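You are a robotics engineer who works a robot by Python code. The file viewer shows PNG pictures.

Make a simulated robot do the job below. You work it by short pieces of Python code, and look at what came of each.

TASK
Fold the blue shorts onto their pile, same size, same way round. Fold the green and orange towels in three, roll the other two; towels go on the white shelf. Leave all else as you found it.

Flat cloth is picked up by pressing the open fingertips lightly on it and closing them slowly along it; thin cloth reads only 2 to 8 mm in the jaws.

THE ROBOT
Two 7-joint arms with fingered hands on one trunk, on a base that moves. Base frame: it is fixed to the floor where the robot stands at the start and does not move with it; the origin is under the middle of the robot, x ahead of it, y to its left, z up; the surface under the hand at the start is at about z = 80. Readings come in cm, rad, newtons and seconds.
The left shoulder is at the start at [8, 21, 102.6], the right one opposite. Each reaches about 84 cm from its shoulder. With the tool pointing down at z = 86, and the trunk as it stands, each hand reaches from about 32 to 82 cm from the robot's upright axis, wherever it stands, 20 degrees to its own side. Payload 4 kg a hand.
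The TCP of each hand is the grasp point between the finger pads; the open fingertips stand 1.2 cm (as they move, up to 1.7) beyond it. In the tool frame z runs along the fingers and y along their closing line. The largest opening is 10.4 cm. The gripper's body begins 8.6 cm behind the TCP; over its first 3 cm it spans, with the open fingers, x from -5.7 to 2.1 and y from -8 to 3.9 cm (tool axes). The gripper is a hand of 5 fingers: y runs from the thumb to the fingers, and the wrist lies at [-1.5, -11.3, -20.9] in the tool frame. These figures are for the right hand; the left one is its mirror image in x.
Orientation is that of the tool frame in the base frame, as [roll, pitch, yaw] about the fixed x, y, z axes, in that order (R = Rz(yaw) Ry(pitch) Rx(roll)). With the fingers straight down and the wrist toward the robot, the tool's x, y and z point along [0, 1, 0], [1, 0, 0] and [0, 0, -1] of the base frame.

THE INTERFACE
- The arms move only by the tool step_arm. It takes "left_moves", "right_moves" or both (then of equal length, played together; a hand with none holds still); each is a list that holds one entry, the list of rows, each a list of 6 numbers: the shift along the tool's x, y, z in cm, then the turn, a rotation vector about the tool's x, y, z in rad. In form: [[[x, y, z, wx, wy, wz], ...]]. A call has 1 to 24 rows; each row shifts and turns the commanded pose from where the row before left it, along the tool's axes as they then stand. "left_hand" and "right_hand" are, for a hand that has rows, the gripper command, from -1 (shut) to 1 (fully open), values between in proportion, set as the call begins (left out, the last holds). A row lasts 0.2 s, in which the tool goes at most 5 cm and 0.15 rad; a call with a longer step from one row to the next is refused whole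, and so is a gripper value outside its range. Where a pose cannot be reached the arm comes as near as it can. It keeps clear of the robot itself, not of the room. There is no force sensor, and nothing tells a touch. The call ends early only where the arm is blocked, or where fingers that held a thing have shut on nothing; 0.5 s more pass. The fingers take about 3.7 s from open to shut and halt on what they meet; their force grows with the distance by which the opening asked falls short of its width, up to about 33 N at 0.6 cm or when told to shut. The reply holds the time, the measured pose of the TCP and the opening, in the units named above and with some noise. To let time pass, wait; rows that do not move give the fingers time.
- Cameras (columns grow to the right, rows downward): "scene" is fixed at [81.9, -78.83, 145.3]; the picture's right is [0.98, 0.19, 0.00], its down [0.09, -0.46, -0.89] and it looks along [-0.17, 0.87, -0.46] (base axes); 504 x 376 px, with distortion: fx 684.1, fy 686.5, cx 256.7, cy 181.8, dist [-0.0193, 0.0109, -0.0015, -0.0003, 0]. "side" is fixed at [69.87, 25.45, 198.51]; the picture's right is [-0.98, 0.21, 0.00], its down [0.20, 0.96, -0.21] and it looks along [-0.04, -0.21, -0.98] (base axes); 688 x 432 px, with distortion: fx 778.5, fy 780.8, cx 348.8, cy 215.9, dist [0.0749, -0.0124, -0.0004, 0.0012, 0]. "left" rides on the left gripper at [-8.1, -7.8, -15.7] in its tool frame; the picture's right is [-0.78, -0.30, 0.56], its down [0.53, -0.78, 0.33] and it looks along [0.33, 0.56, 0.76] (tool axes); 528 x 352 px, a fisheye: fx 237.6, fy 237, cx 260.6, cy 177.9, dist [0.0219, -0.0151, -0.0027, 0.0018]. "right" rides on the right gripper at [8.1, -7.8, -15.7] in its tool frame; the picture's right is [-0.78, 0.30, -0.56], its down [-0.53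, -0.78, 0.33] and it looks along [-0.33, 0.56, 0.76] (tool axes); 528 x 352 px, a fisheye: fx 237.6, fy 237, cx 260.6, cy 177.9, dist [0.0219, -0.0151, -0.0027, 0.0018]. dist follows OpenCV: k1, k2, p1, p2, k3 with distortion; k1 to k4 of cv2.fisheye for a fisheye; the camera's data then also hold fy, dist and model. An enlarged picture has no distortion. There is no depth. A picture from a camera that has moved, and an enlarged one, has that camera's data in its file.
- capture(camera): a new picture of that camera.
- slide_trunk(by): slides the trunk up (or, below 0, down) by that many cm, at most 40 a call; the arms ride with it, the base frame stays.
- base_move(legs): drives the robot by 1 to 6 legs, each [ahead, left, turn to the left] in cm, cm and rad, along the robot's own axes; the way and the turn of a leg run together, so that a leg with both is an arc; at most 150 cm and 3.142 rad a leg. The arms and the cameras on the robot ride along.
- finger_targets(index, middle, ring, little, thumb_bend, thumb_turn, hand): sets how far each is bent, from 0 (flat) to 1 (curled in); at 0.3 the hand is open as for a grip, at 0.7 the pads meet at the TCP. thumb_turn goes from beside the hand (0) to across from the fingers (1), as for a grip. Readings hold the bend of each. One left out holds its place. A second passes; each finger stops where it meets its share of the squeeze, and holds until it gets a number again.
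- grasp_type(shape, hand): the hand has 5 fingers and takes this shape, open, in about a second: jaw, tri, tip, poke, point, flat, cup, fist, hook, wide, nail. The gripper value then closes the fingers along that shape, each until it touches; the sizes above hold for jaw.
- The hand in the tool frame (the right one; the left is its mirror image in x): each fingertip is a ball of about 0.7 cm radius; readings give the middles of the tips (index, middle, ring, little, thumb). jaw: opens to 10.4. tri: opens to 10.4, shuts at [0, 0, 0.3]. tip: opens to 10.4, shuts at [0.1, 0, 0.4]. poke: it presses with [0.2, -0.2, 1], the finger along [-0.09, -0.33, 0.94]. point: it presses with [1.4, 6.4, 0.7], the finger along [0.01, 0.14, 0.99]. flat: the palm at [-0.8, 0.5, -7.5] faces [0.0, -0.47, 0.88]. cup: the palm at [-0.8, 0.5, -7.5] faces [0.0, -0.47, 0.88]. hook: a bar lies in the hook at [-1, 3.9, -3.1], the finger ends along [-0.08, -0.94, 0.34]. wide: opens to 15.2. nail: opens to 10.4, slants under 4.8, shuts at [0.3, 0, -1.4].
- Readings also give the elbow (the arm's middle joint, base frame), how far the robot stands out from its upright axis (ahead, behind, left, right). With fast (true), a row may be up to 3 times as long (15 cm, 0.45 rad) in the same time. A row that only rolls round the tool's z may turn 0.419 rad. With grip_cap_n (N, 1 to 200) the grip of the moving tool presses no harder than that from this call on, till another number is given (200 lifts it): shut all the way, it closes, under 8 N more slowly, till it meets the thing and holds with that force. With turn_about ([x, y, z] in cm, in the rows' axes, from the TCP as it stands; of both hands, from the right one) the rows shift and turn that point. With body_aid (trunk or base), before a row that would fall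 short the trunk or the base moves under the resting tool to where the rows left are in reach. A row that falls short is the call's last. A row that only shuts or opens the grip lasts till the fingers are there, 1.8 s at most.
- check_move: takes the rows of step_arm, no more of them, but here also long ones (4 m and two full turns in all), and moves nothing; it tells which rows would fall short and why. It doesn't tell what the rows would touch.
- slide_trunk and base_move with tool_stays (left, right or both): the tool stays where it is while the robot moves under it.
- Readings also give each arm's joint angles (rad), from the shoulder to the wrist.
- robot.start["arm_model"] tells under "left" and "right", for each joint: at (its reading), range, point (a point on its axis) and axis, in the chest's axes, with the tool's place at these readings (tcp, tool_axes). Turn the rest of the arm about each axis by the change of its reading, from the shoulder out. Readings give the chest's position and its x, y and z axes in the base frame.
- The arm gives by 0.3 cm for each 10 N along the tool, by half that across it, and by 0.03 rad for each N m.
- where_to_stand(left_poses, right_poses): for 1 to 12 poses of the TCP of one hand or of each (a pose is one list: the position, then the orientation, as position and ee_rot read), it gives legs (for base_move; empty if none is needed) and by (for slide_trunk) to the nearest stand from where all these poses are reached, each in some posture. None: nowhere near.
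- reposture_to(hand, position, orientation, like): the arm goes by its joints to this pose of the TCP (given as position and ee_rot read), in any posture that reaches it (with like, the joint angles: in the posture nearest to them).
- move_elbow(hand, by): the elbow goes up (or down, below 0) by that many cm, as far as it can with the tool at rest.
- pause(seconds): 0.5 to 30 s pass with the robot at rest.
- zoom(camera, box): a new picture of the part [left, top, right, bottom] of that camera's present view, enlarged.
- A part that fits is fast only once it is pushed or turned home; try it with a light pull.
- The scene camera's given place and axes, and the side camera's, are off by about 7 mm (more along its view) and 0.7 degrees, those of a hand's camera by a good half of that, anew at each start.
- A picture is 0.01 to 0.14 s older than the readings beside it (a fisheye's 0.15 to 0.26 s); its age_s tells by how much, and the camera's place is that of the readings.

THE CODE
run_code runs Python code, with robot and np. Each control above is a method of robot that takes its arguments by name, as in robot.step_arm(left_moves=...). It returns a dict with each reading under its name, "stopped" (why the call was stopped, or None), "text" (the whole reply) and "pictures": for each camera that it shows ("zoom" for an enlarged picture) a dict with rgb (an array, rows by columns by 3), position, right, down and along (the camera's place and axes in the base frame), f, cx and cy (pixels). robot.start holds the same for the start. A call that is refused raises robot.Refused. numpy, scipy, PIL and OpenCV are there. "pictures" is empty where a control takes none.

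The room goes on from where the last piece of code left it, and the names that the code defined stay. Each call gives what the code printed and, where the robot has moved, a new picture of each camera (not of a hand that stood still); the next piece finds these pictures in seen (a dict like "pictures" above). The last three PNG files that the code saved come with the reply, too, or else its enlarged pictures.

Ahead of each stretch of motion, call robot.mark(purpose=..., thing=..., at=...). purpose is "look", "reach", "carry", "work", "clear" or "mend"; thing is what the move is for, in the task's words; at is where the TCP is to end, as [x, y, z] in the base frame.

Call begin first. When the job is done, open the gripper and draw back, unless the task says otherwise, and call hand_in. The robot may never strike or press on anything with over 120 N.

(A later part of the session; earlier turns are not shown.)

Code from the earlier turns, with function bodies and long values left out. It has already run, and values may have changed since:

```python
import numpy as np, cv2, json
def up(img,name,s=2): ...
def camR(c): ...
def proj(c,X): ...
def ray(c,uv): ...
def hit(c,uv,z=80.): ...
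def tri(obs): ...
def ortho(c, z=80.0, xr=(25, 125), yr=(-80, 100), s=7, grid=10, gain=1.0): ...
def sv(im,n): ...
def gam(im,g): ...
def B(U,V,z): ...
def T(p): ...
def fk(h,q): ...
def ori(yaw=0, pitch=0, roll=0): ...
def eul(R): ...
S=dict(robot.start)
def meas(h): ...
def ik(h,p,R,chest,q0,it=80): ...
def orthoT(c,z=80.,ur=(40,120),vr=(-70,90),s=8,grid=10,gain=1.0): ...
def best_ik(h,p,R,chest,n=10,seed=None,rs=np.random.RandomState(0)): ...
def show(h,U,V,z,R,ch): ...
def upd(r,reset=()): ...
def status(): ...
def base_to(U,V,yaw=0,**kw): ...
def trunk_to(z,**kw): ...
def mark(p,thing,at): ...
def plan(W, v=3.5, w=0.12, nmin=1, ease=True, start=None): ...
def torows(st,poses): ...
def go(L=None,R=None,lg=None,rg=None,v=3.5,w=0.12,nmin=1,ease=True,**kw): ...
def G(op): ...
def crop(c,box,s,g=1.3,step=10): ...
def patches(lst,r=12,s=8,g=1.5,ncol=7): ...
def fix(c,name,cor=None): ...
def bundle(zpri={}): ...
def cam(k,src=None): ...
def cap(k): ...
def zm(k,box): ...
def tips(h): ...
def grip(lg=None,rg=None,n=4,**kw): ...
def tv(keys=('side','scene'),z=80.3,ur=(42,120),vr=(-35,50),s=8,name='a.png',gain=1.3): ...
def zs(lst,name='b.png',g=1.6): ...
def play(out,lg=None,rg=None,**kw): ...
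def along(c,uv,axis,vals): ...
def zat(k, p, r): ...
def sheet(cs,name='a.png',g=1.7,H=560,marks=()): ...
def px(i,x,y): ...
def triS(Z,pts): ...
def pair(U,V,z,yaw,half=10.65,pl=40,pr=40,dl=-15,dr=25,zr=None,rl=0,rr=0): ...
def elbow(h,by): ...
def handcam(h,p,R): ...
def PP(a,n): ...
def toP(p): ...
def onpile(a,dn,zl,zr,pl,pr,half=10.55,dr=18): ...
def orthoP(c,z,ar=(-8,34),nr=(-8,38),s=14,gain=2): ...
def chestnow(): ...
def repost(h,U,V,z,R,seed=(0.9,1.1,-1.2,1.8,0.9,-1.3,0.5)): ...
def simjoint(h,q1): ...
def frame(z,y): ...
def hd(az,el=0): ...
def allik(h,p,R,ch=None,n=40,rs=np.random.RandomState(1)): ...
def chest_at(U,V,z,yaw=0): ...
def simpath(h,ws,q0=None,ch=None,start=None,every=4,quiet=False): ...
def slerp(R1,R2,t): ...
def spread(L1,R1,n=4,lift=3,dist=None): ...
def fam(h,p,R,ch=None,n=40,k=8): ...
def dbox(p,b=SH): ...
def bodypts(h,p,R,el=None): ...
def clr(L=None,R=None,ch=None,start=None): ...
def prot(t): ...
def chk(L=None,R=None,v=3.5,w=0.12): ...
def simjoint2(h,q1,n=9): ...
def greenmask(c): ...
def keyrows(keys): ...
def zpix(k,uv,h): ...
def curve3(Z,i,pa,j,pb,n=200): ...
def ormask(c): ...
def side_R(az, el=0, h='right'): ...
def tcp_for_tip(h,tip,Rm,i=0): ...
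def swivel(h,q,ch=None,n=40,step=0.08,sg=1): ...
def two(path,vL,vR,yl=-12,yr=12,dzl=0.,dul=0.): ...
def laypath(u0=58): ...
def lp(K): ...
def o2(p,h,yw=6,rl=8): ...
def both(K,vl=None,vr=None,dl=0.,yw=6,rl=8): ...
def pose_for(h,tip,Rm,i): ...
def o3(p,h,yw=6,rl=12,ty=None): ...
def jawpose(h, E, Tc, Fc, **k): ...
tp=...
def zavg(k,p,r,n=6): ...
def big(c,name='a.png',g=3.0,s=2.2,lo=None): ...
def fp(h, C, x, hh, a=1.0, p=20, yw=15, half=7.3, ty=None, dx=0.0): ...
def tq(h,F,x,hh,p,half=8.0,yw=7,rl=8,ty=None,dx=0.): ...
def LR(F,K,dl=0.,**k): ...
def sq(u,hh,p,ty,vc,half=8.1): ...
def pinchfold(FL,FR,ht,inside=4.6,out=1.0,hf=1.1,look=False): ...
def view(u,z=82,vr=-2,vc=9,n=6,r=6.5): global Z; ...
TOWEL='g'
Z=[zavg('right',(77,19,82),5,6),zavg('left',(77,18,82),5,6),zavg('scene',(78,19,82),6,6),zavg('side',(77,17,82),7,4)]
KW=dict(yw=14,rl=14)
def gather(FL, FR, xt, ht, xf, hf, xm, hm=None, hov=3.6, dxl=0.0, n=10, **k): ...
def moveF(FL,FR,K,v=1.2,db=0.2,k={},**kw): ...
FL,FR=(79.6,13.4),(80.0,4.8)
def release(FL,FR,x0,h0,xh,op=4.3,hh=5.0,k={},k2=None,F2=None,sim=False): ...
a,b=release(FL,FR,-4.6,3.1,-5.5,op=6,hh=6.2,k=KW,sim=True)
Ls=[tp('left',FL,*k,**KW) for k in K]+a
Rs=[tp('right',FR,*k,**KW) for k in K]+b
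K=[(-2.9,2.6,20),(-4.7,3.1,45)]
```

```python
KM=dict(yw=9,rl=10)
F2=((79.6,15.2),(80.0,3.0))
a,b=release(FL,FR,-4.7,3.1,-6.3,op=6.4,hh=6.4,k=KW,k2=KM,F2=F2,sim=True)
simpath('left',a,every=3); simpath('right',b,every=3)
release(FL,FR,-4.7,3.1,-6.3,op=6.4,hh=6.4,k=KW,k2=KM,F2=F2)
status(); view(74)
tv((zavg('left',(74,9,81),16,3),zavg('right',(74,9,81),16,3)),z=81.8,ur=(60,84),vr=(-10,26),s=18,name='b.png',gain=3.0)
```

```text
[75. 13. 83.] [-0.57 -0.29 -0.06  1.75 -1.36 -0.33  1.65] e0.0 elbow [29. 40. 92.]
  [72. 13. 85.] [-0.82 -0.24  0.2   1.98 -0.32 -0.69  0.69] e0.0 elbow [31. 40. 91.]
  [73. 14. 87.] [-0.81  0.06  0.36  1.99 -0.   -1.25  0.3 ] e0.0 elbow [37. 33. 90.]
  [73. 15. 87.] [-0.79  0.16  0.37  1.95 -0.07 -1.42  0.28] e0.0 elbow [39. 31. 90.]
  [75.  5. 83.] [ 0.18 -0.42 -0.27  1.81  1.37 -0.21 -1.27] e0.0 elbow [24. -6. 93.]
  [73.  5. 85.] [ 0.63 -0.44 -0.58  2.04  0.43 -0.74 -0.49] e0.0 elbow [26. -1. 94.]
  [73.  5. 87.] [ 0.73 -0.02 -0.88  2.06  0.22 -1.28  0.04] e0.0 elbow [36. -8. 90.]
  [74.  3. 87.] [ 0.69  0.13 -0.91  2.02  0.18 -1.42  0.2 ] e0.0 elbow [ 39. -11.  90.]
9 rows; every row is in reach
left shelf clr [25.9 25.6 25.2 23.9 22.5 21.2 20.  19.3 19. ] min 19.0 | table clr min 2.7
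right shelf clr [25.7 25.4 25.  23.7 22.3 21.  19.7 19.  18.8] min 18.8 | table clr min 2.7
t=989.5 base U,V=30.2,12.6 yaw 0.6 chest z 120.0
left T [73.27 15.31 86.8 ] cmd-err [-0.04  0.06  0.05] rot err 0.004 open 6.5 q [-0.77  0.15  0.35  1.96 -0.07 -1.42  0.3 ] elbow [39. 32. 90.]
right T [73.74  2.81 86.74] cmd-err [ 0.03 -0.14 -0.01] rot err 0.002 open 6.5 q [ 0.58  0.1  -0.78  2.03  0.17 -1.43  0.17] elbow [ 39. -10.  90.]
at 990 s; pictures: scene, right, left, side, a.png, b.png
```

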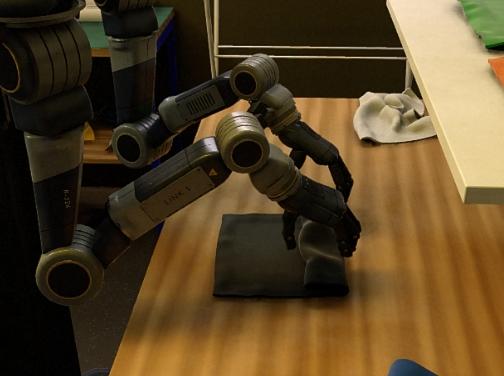

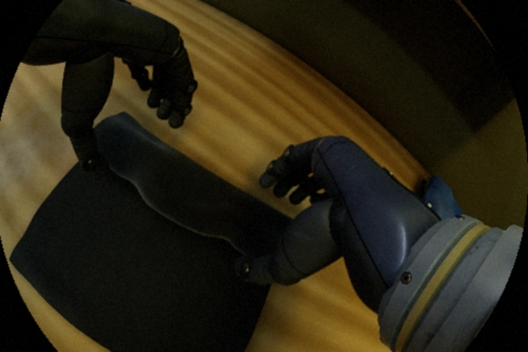

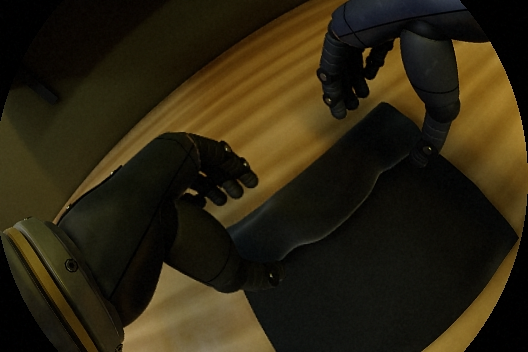

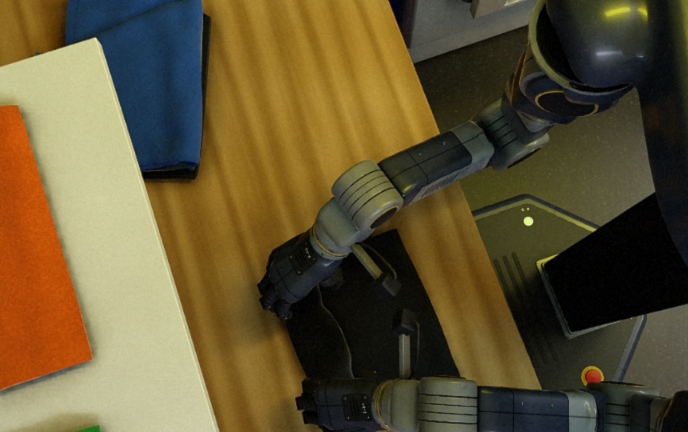

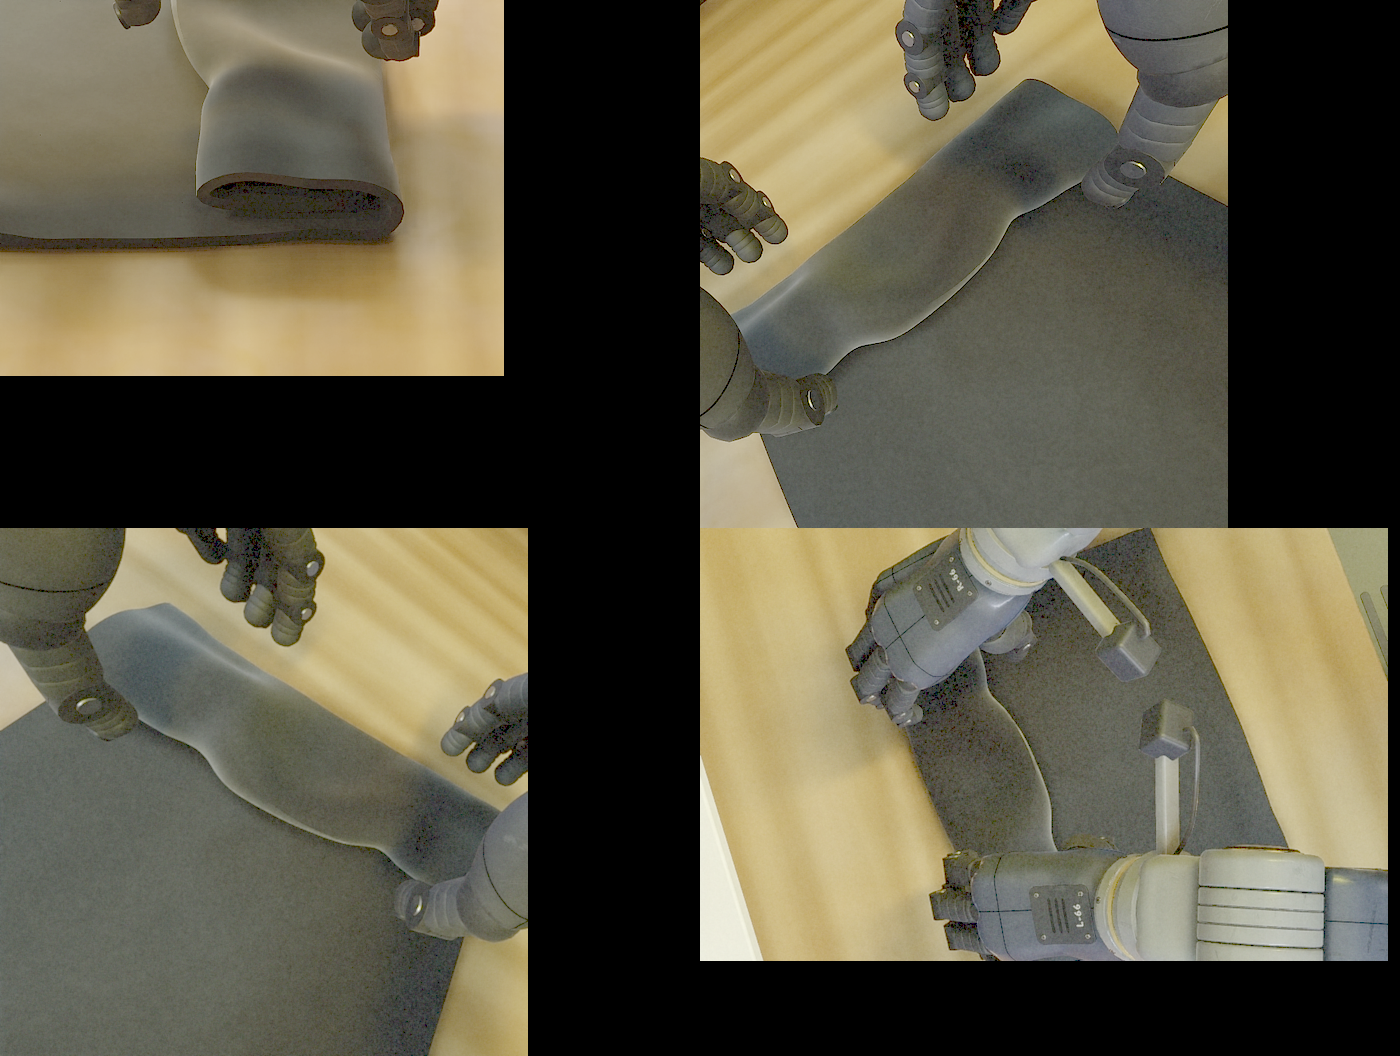

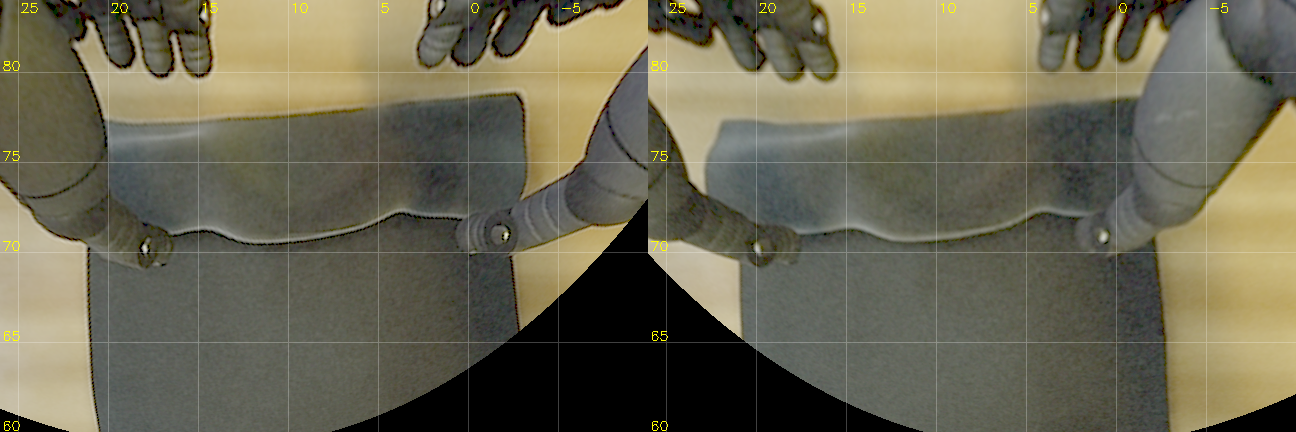

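```python
import inspect
status()
```

```text
t=989.5 base U,V=30.2,12.6 yaw 0.6 chest z 120.0
left T [73.27 15.31 86.8 ] cmd-err [-0.04  0.06  0.05] rot err 0.004 open 6.5 q [-0.77  0.15  0.35  1.96 -0.07 -1.42  0.3 ] elbow [39. 32. 90.]
right T [73.74  2.81 86.74] cmd-err [ 0.03 -0.14 -0.01] rot err 0.002 open 6.5 q [ 0.58  0.1  -0.78  2.03  0.17 -1.43  0.17] elbow [ 39. -10.  90.]
at 990 s; pictures: none, as the robot has not moved
```

```python
view(74,z=82,r=9)
```

```text
at 990 s; pictures: a.png
```

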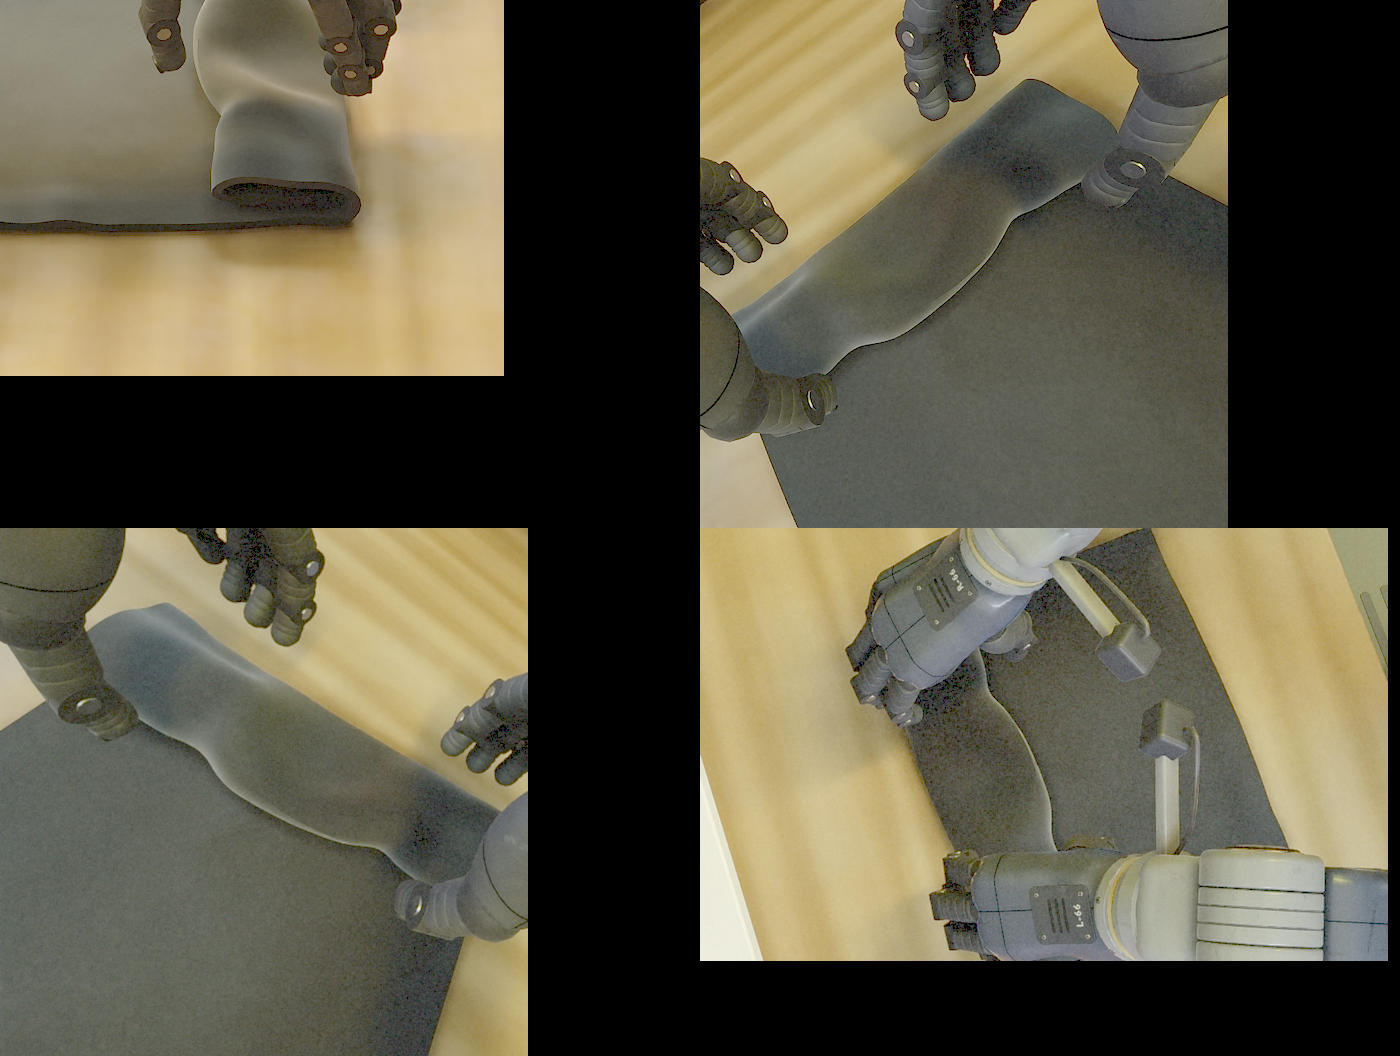

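```python
c=zavg('scene',(75,-2.5,81.3),4.5,14)
big(c,'a.png',g=3.5,lo=0.0)
c2=cap('scene'); sv(gam(c2['rgb'],1.5),'b.png')
```

```text
at 990 s; pictures: a.png, b.png
```

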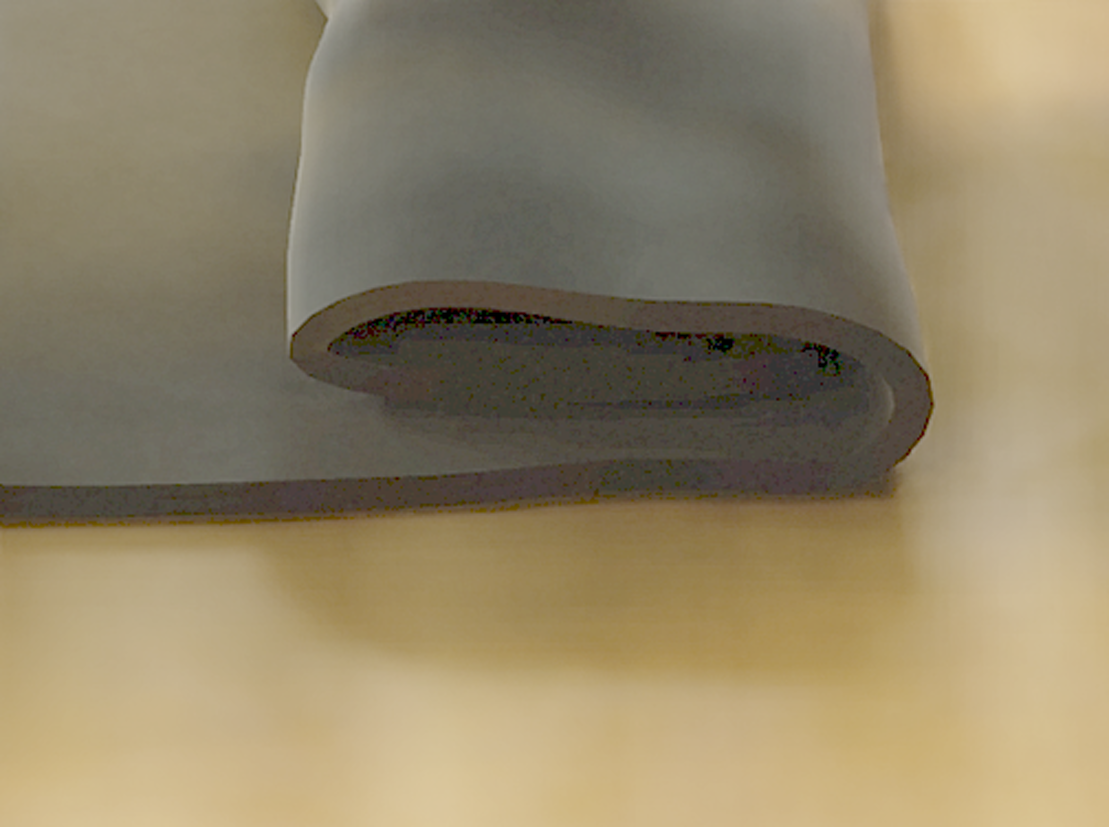

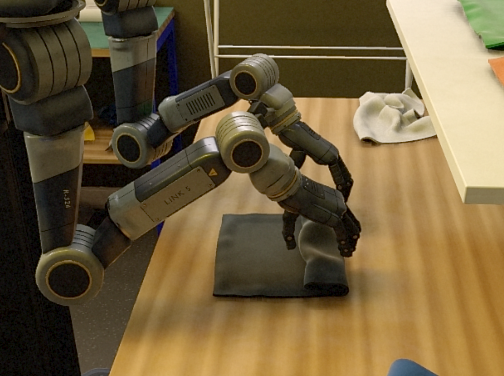

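```python
def H(i,x,y,z): return T(hit(Z[i],px(i,x,y),z)).round(1)
try:
    print('hem',H(3,1147,533,80.4),H(3,1190,635,80.4),H(3,1225,705,80.4),H(3,1255,785,80.4),H(3,1287,843,80.4))
except Exception as e: print(e)
tv(('side','left','right','scene'),z=81.5,ur=(54,84),vr=(-8,26),s=16,gain=2.5)
```

```text
hem [58.3 -3.  80.4] [57.9  4.8 80.4] [57.2 10.1 80.4] [57.2 15.9 80.4] [56.4 20.3 80.4]
at 990 s; pictures: a.png
```

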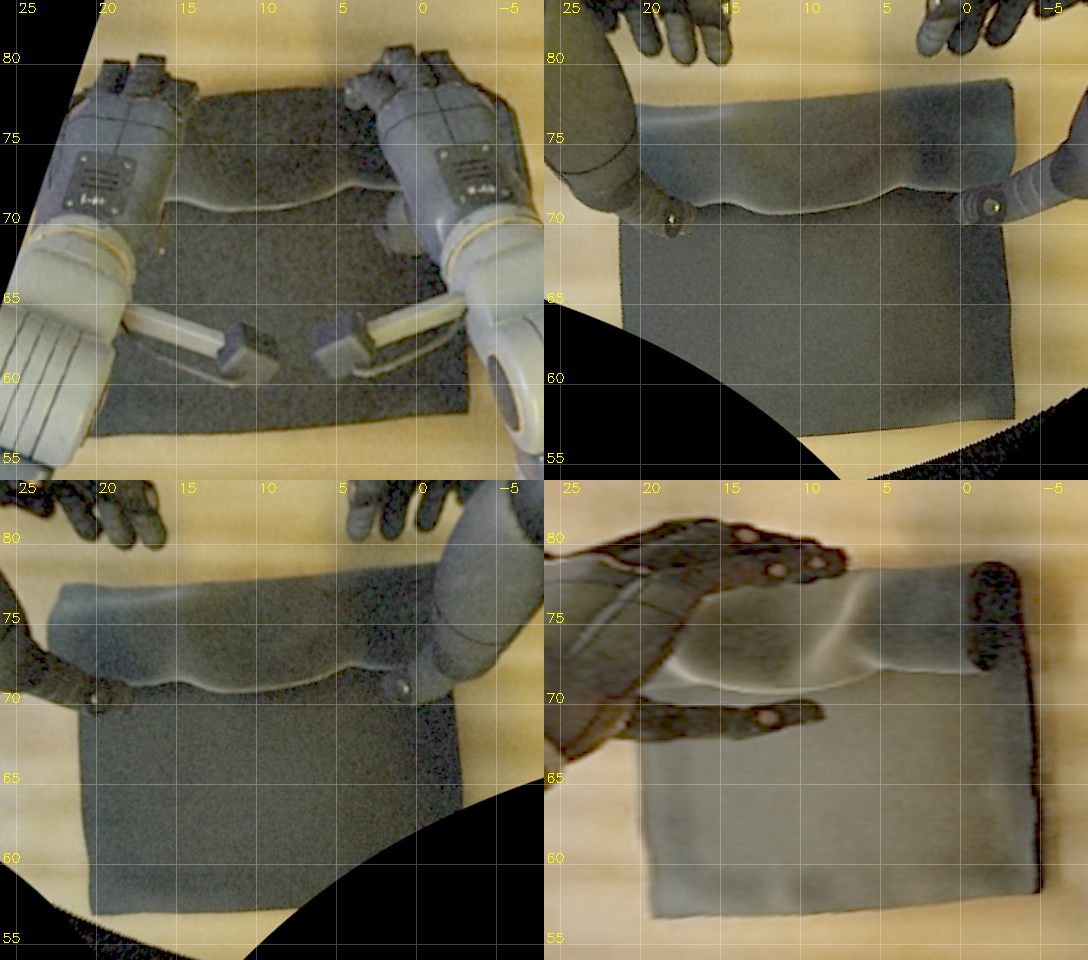

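```python
TY=4
FL=(77.2,16.4); FR=(78.3,2.9)
if pinchfold(FL,FR,1.8,inside=4.5):
    moveF(FL,FR,[(-2.2,3.0,8),(-4.0,4.8,20),(-5.6,5.4,28)])
status(); view(72,z=82.5,r=8)
```

```text
4 rows; every row is in reach
left shelf clr [18.7 17.2 16.9 17. ] min 16.9 | table clr min 2.9
right shelf clr [17.8 15.5 15.1 15.3] min 15.1 | table clr min 2.9
[[78.37 17.13 80.98]
 [72.56 16.43 81.94]] [[79.53  2.07 80.81]
 [73.65  2.15 81.84]] 4.34 4.17
open 0.0 0.0
7 rows; every row is in reach
left shelf clr [18.1 20.3 22.2 23.  23.3 24.  24.6] min 18.1 | table clr min 3.2
right shelf clr [16.4 18.5 21.  21.9 22.6 23.3 23.8] min 16.4 | table clr min 3.2
t=997.1 base U,V=30.2,12.6 yaw 0.6 chest z 120.0
left T [71.57 16.21 85.45] cmd-err [-0.03 -0.    0.05] rot err 0.005 open 0.0 q [-0.88 -0.3   0.1   2.   -0.8  -0.85  1.16] elbow [31. 42. 92.]
right T [72.67  2.17 85.46] cmd-err [-0.05 -0.14  0.06] rot err 0.005 open 0.0 q [ 0.52 -0.48 -0.44  2.07  0.47 -0.63 -0.51] elbow [24. -1. 94.]
at 997 s; pictures: scene, right, left, side, a.png
```

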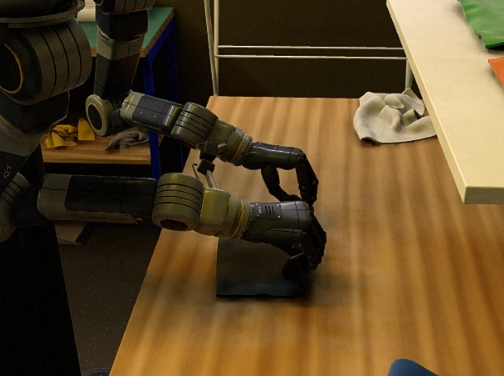

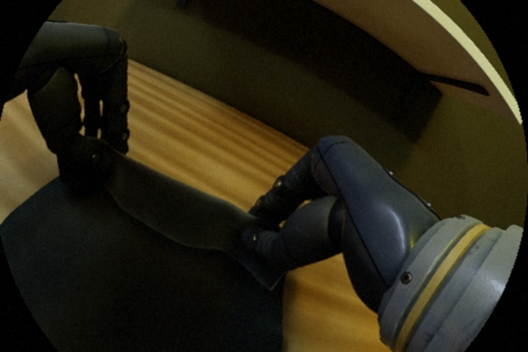

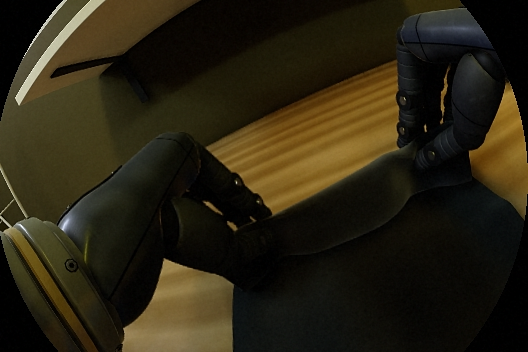

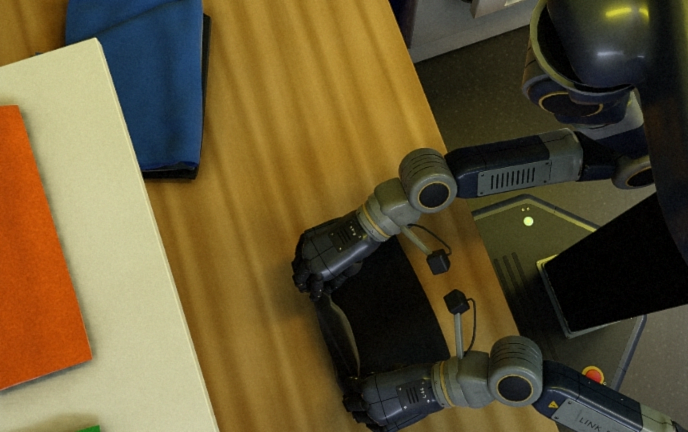

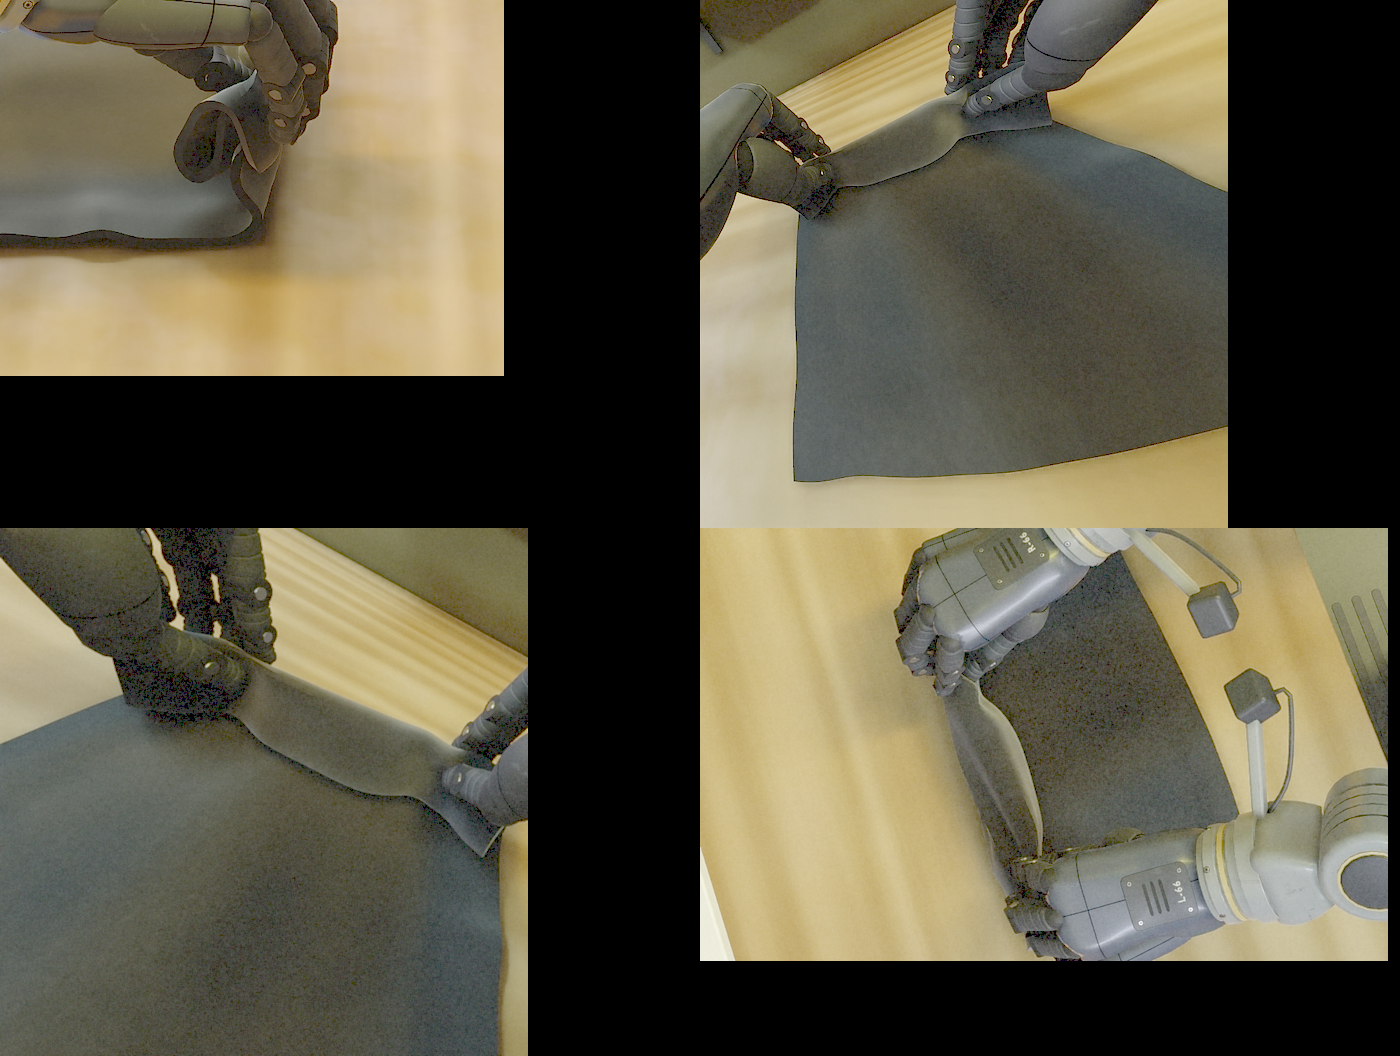

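```python
c=zavg('scene',(72,-2.5,83.5),5,14)
big(c,'a.png',g=3.5,lo=0.0)
print(tips('right'),tips('left'))
```

```text
[[73.04  2.78 85.43]
 [73.42  1.17 84.85]
 [73.36 -0.48 84.78]
 [73.05 -2.24 85.7 ]
 [71.36  2.45 84.51]] [[72.04 15.62 85.43]
 [72.23 17.31 84.97]
 [71.61 18.98 84.85]
 [71.18 20.65 85.62]
 [70.45 16.   84.56]]
at 997 s; pictures: a.png
```

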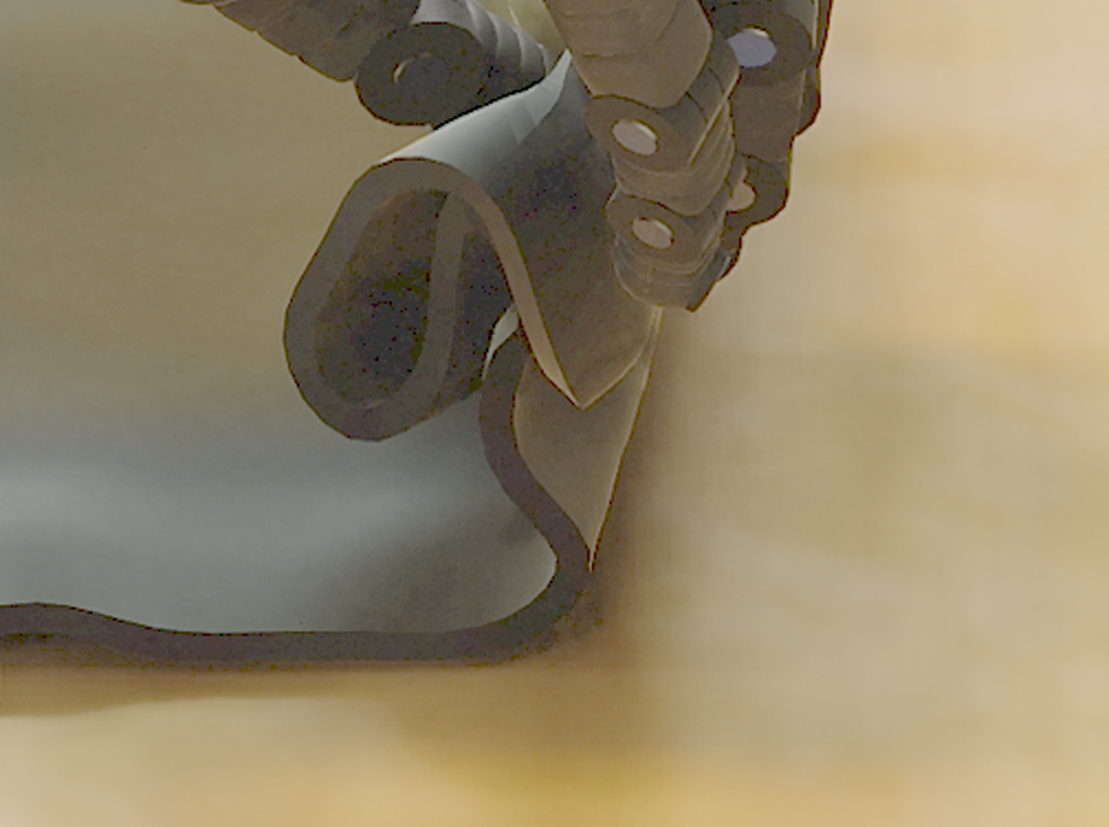

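```python
moveF(FL,FR,[(-6.6,4.3,32),(-8.2,3.9,37),(-9.6,3.7,40)])
status(); view(69,z=82.5,r=6)
```

```text
4 rows; every row is in reach
left shelf clr [25.6 27.2 28.6 29.5] min 25.6 | table clr min 3.4
right shelf clr [24.8 26.4 27.9 28.7] min 24.8 | table clr min 3.4
t=999.5 base U,V=30.2,12.6 yaw 0.6 chest z 120.0
left T [67.6  15.92 83.64] cmd-err [-0.01 -0.01 -0.06] rot err 0.004 open 0.0 q [-0.9  -0.43 -0.1   1.88 -1.43 -0.9   1.76] elbow [29. 45. 94.]
right T [68.7   1.88 83.75] cmd-err [-0.03 -0.15  0.05] rot err 0.003 open 0.0 q [-0.24 -0.65 -0.02  1.98  1.13  0.04 -0.92] elbow [ 19. -13.  97.]
at 1005 s; pictures: scene, right, left, side, a.png
```

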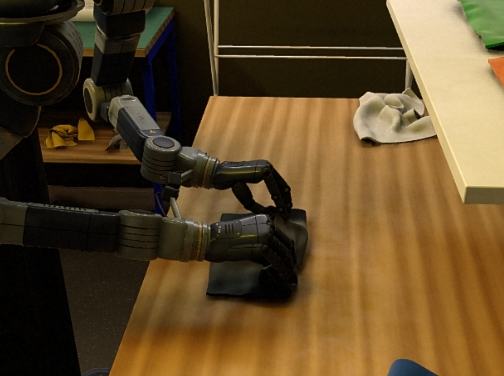

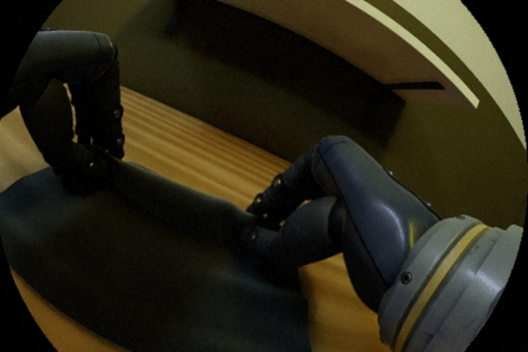

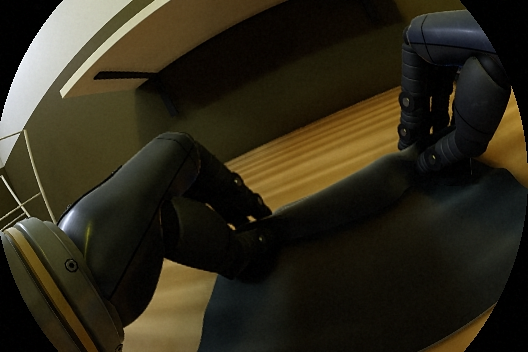

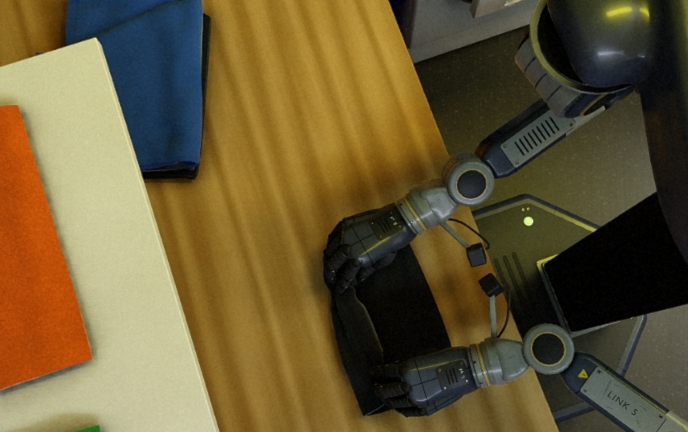

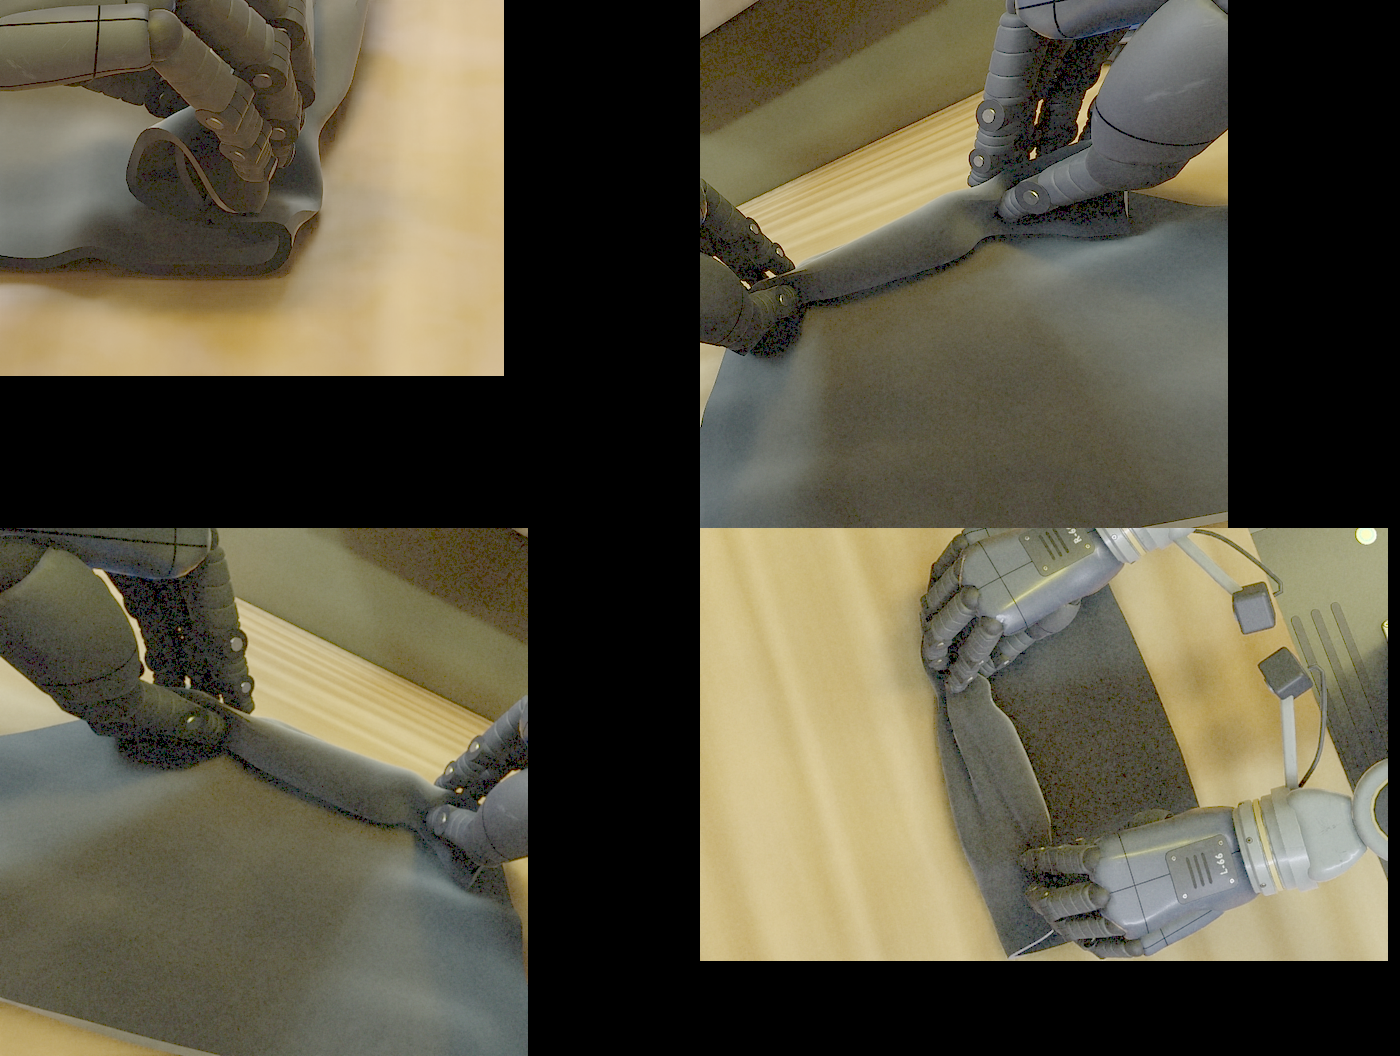

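```python
c=zavg('scene',(69,-2.5,82.5),5,14)
big(c,'a.png',g=3.5,lo=0.0)
c=zavg('side',(70,15,82),9,10)
big(c,'b.png',g=3.5,s=1.7)
c=zavg('scene',(71,15,82),8,10)
big(c,'c.png',g=3.5,s=2)
```

```text
at 1008 s; pictures: a.png, b.png, c.png
```

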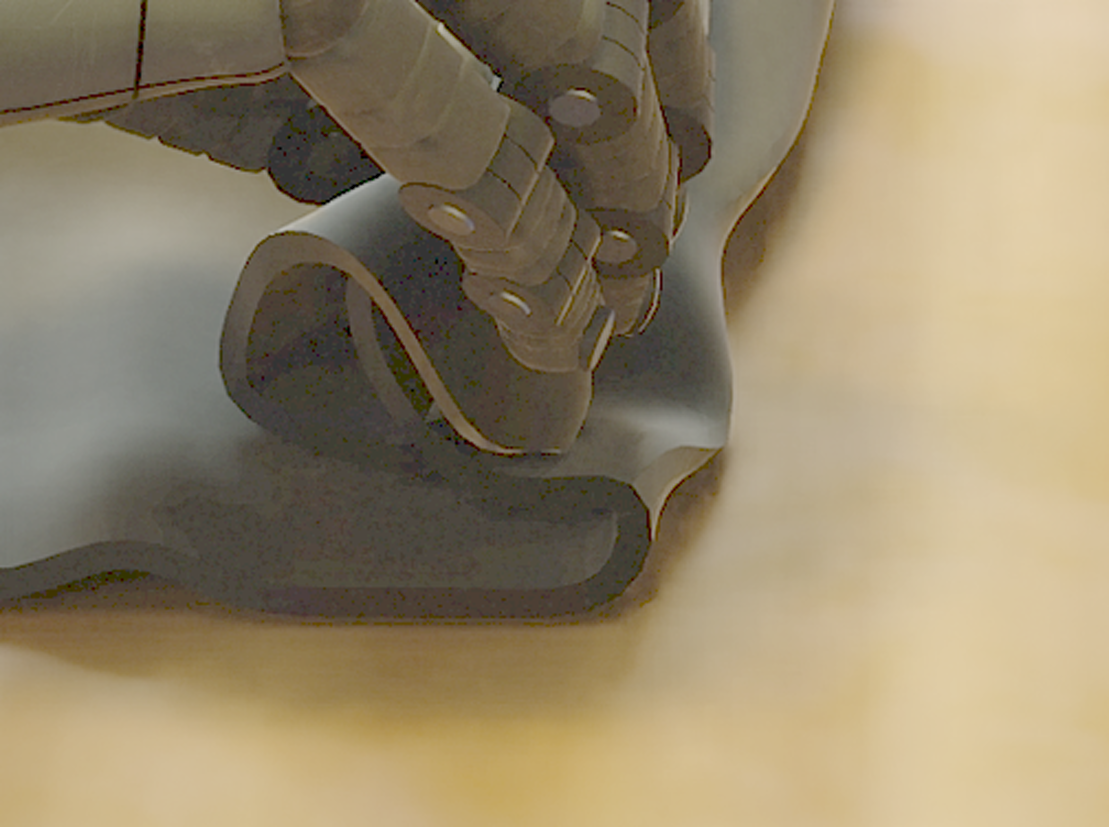

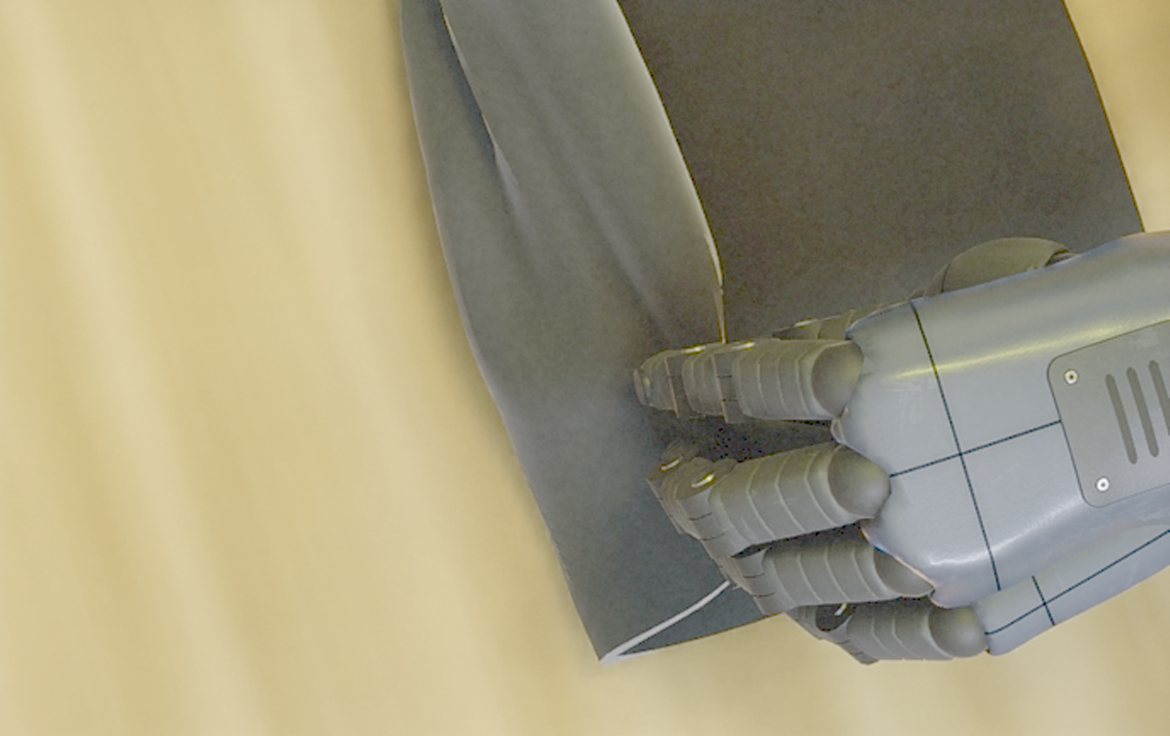

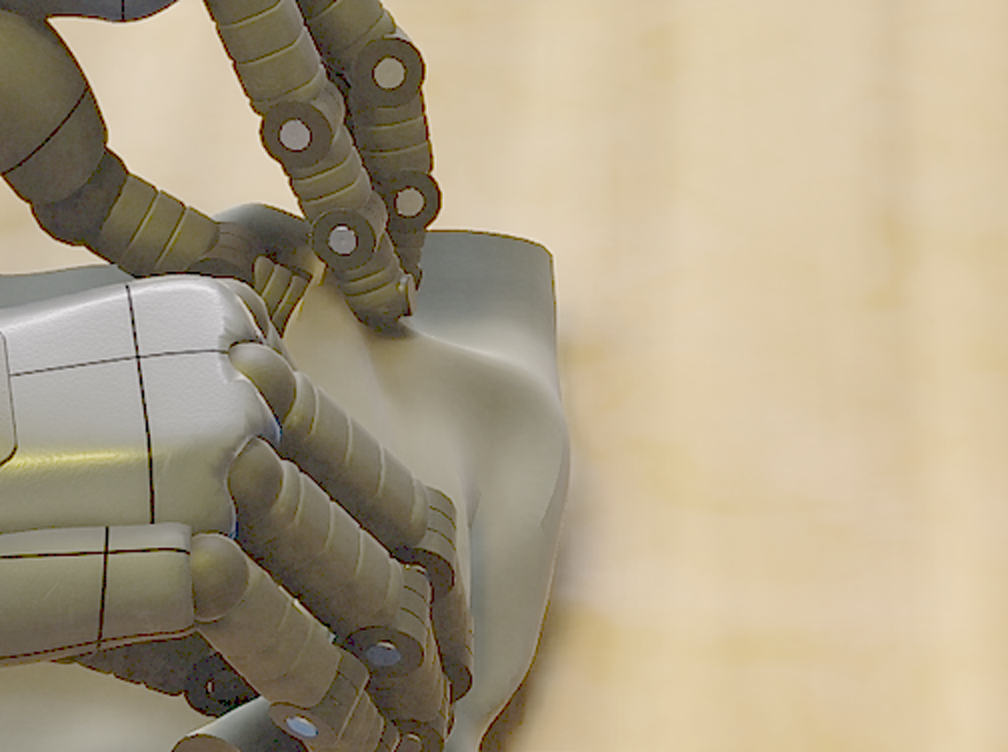

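```python
mark('clear','dark grey towel',(69.5,2.2,86.5))
release(FL,FR,-9.6,3.7,-8.5,op=5.0,hh=6.5)
status(); view(69,z=82.5,r=7)
```

```text
8 rows; every row is in reach
left shelf clr [29.8 30.  29.2 27.9 26.7 25.7 24.2 22.9] min 22.9 | table clr min 4.0
right shelf clr [29.  29.2 28.2 27.  25.7 24.8 23.  21.6] min 21.6 | table clr min 4.0
t=1011.6 base U,V=30.2,12.6 yaw 0.6 chest z 120.0
left T [68.76 15.89 86.74] cmd-err [ 0.04  0.02 -0.1 ] rot err 0.006 open 5.04 q [-0.72 -0.02  0.16  2.11 -0.16 -1.42  0.56] elbow [36. 35. 90.]
right T [69.77  2.08 86.83] cmd-err [-0.05 -0.17 -0.01] rot err 0.004 open 5.01 q [ 0.46 -0.07 -0.55  2.15  0.18 -1.44  0.02] elbow [34. -7. 90.]
at 1012 s; pictures: scene, right, left, side, a.png
```

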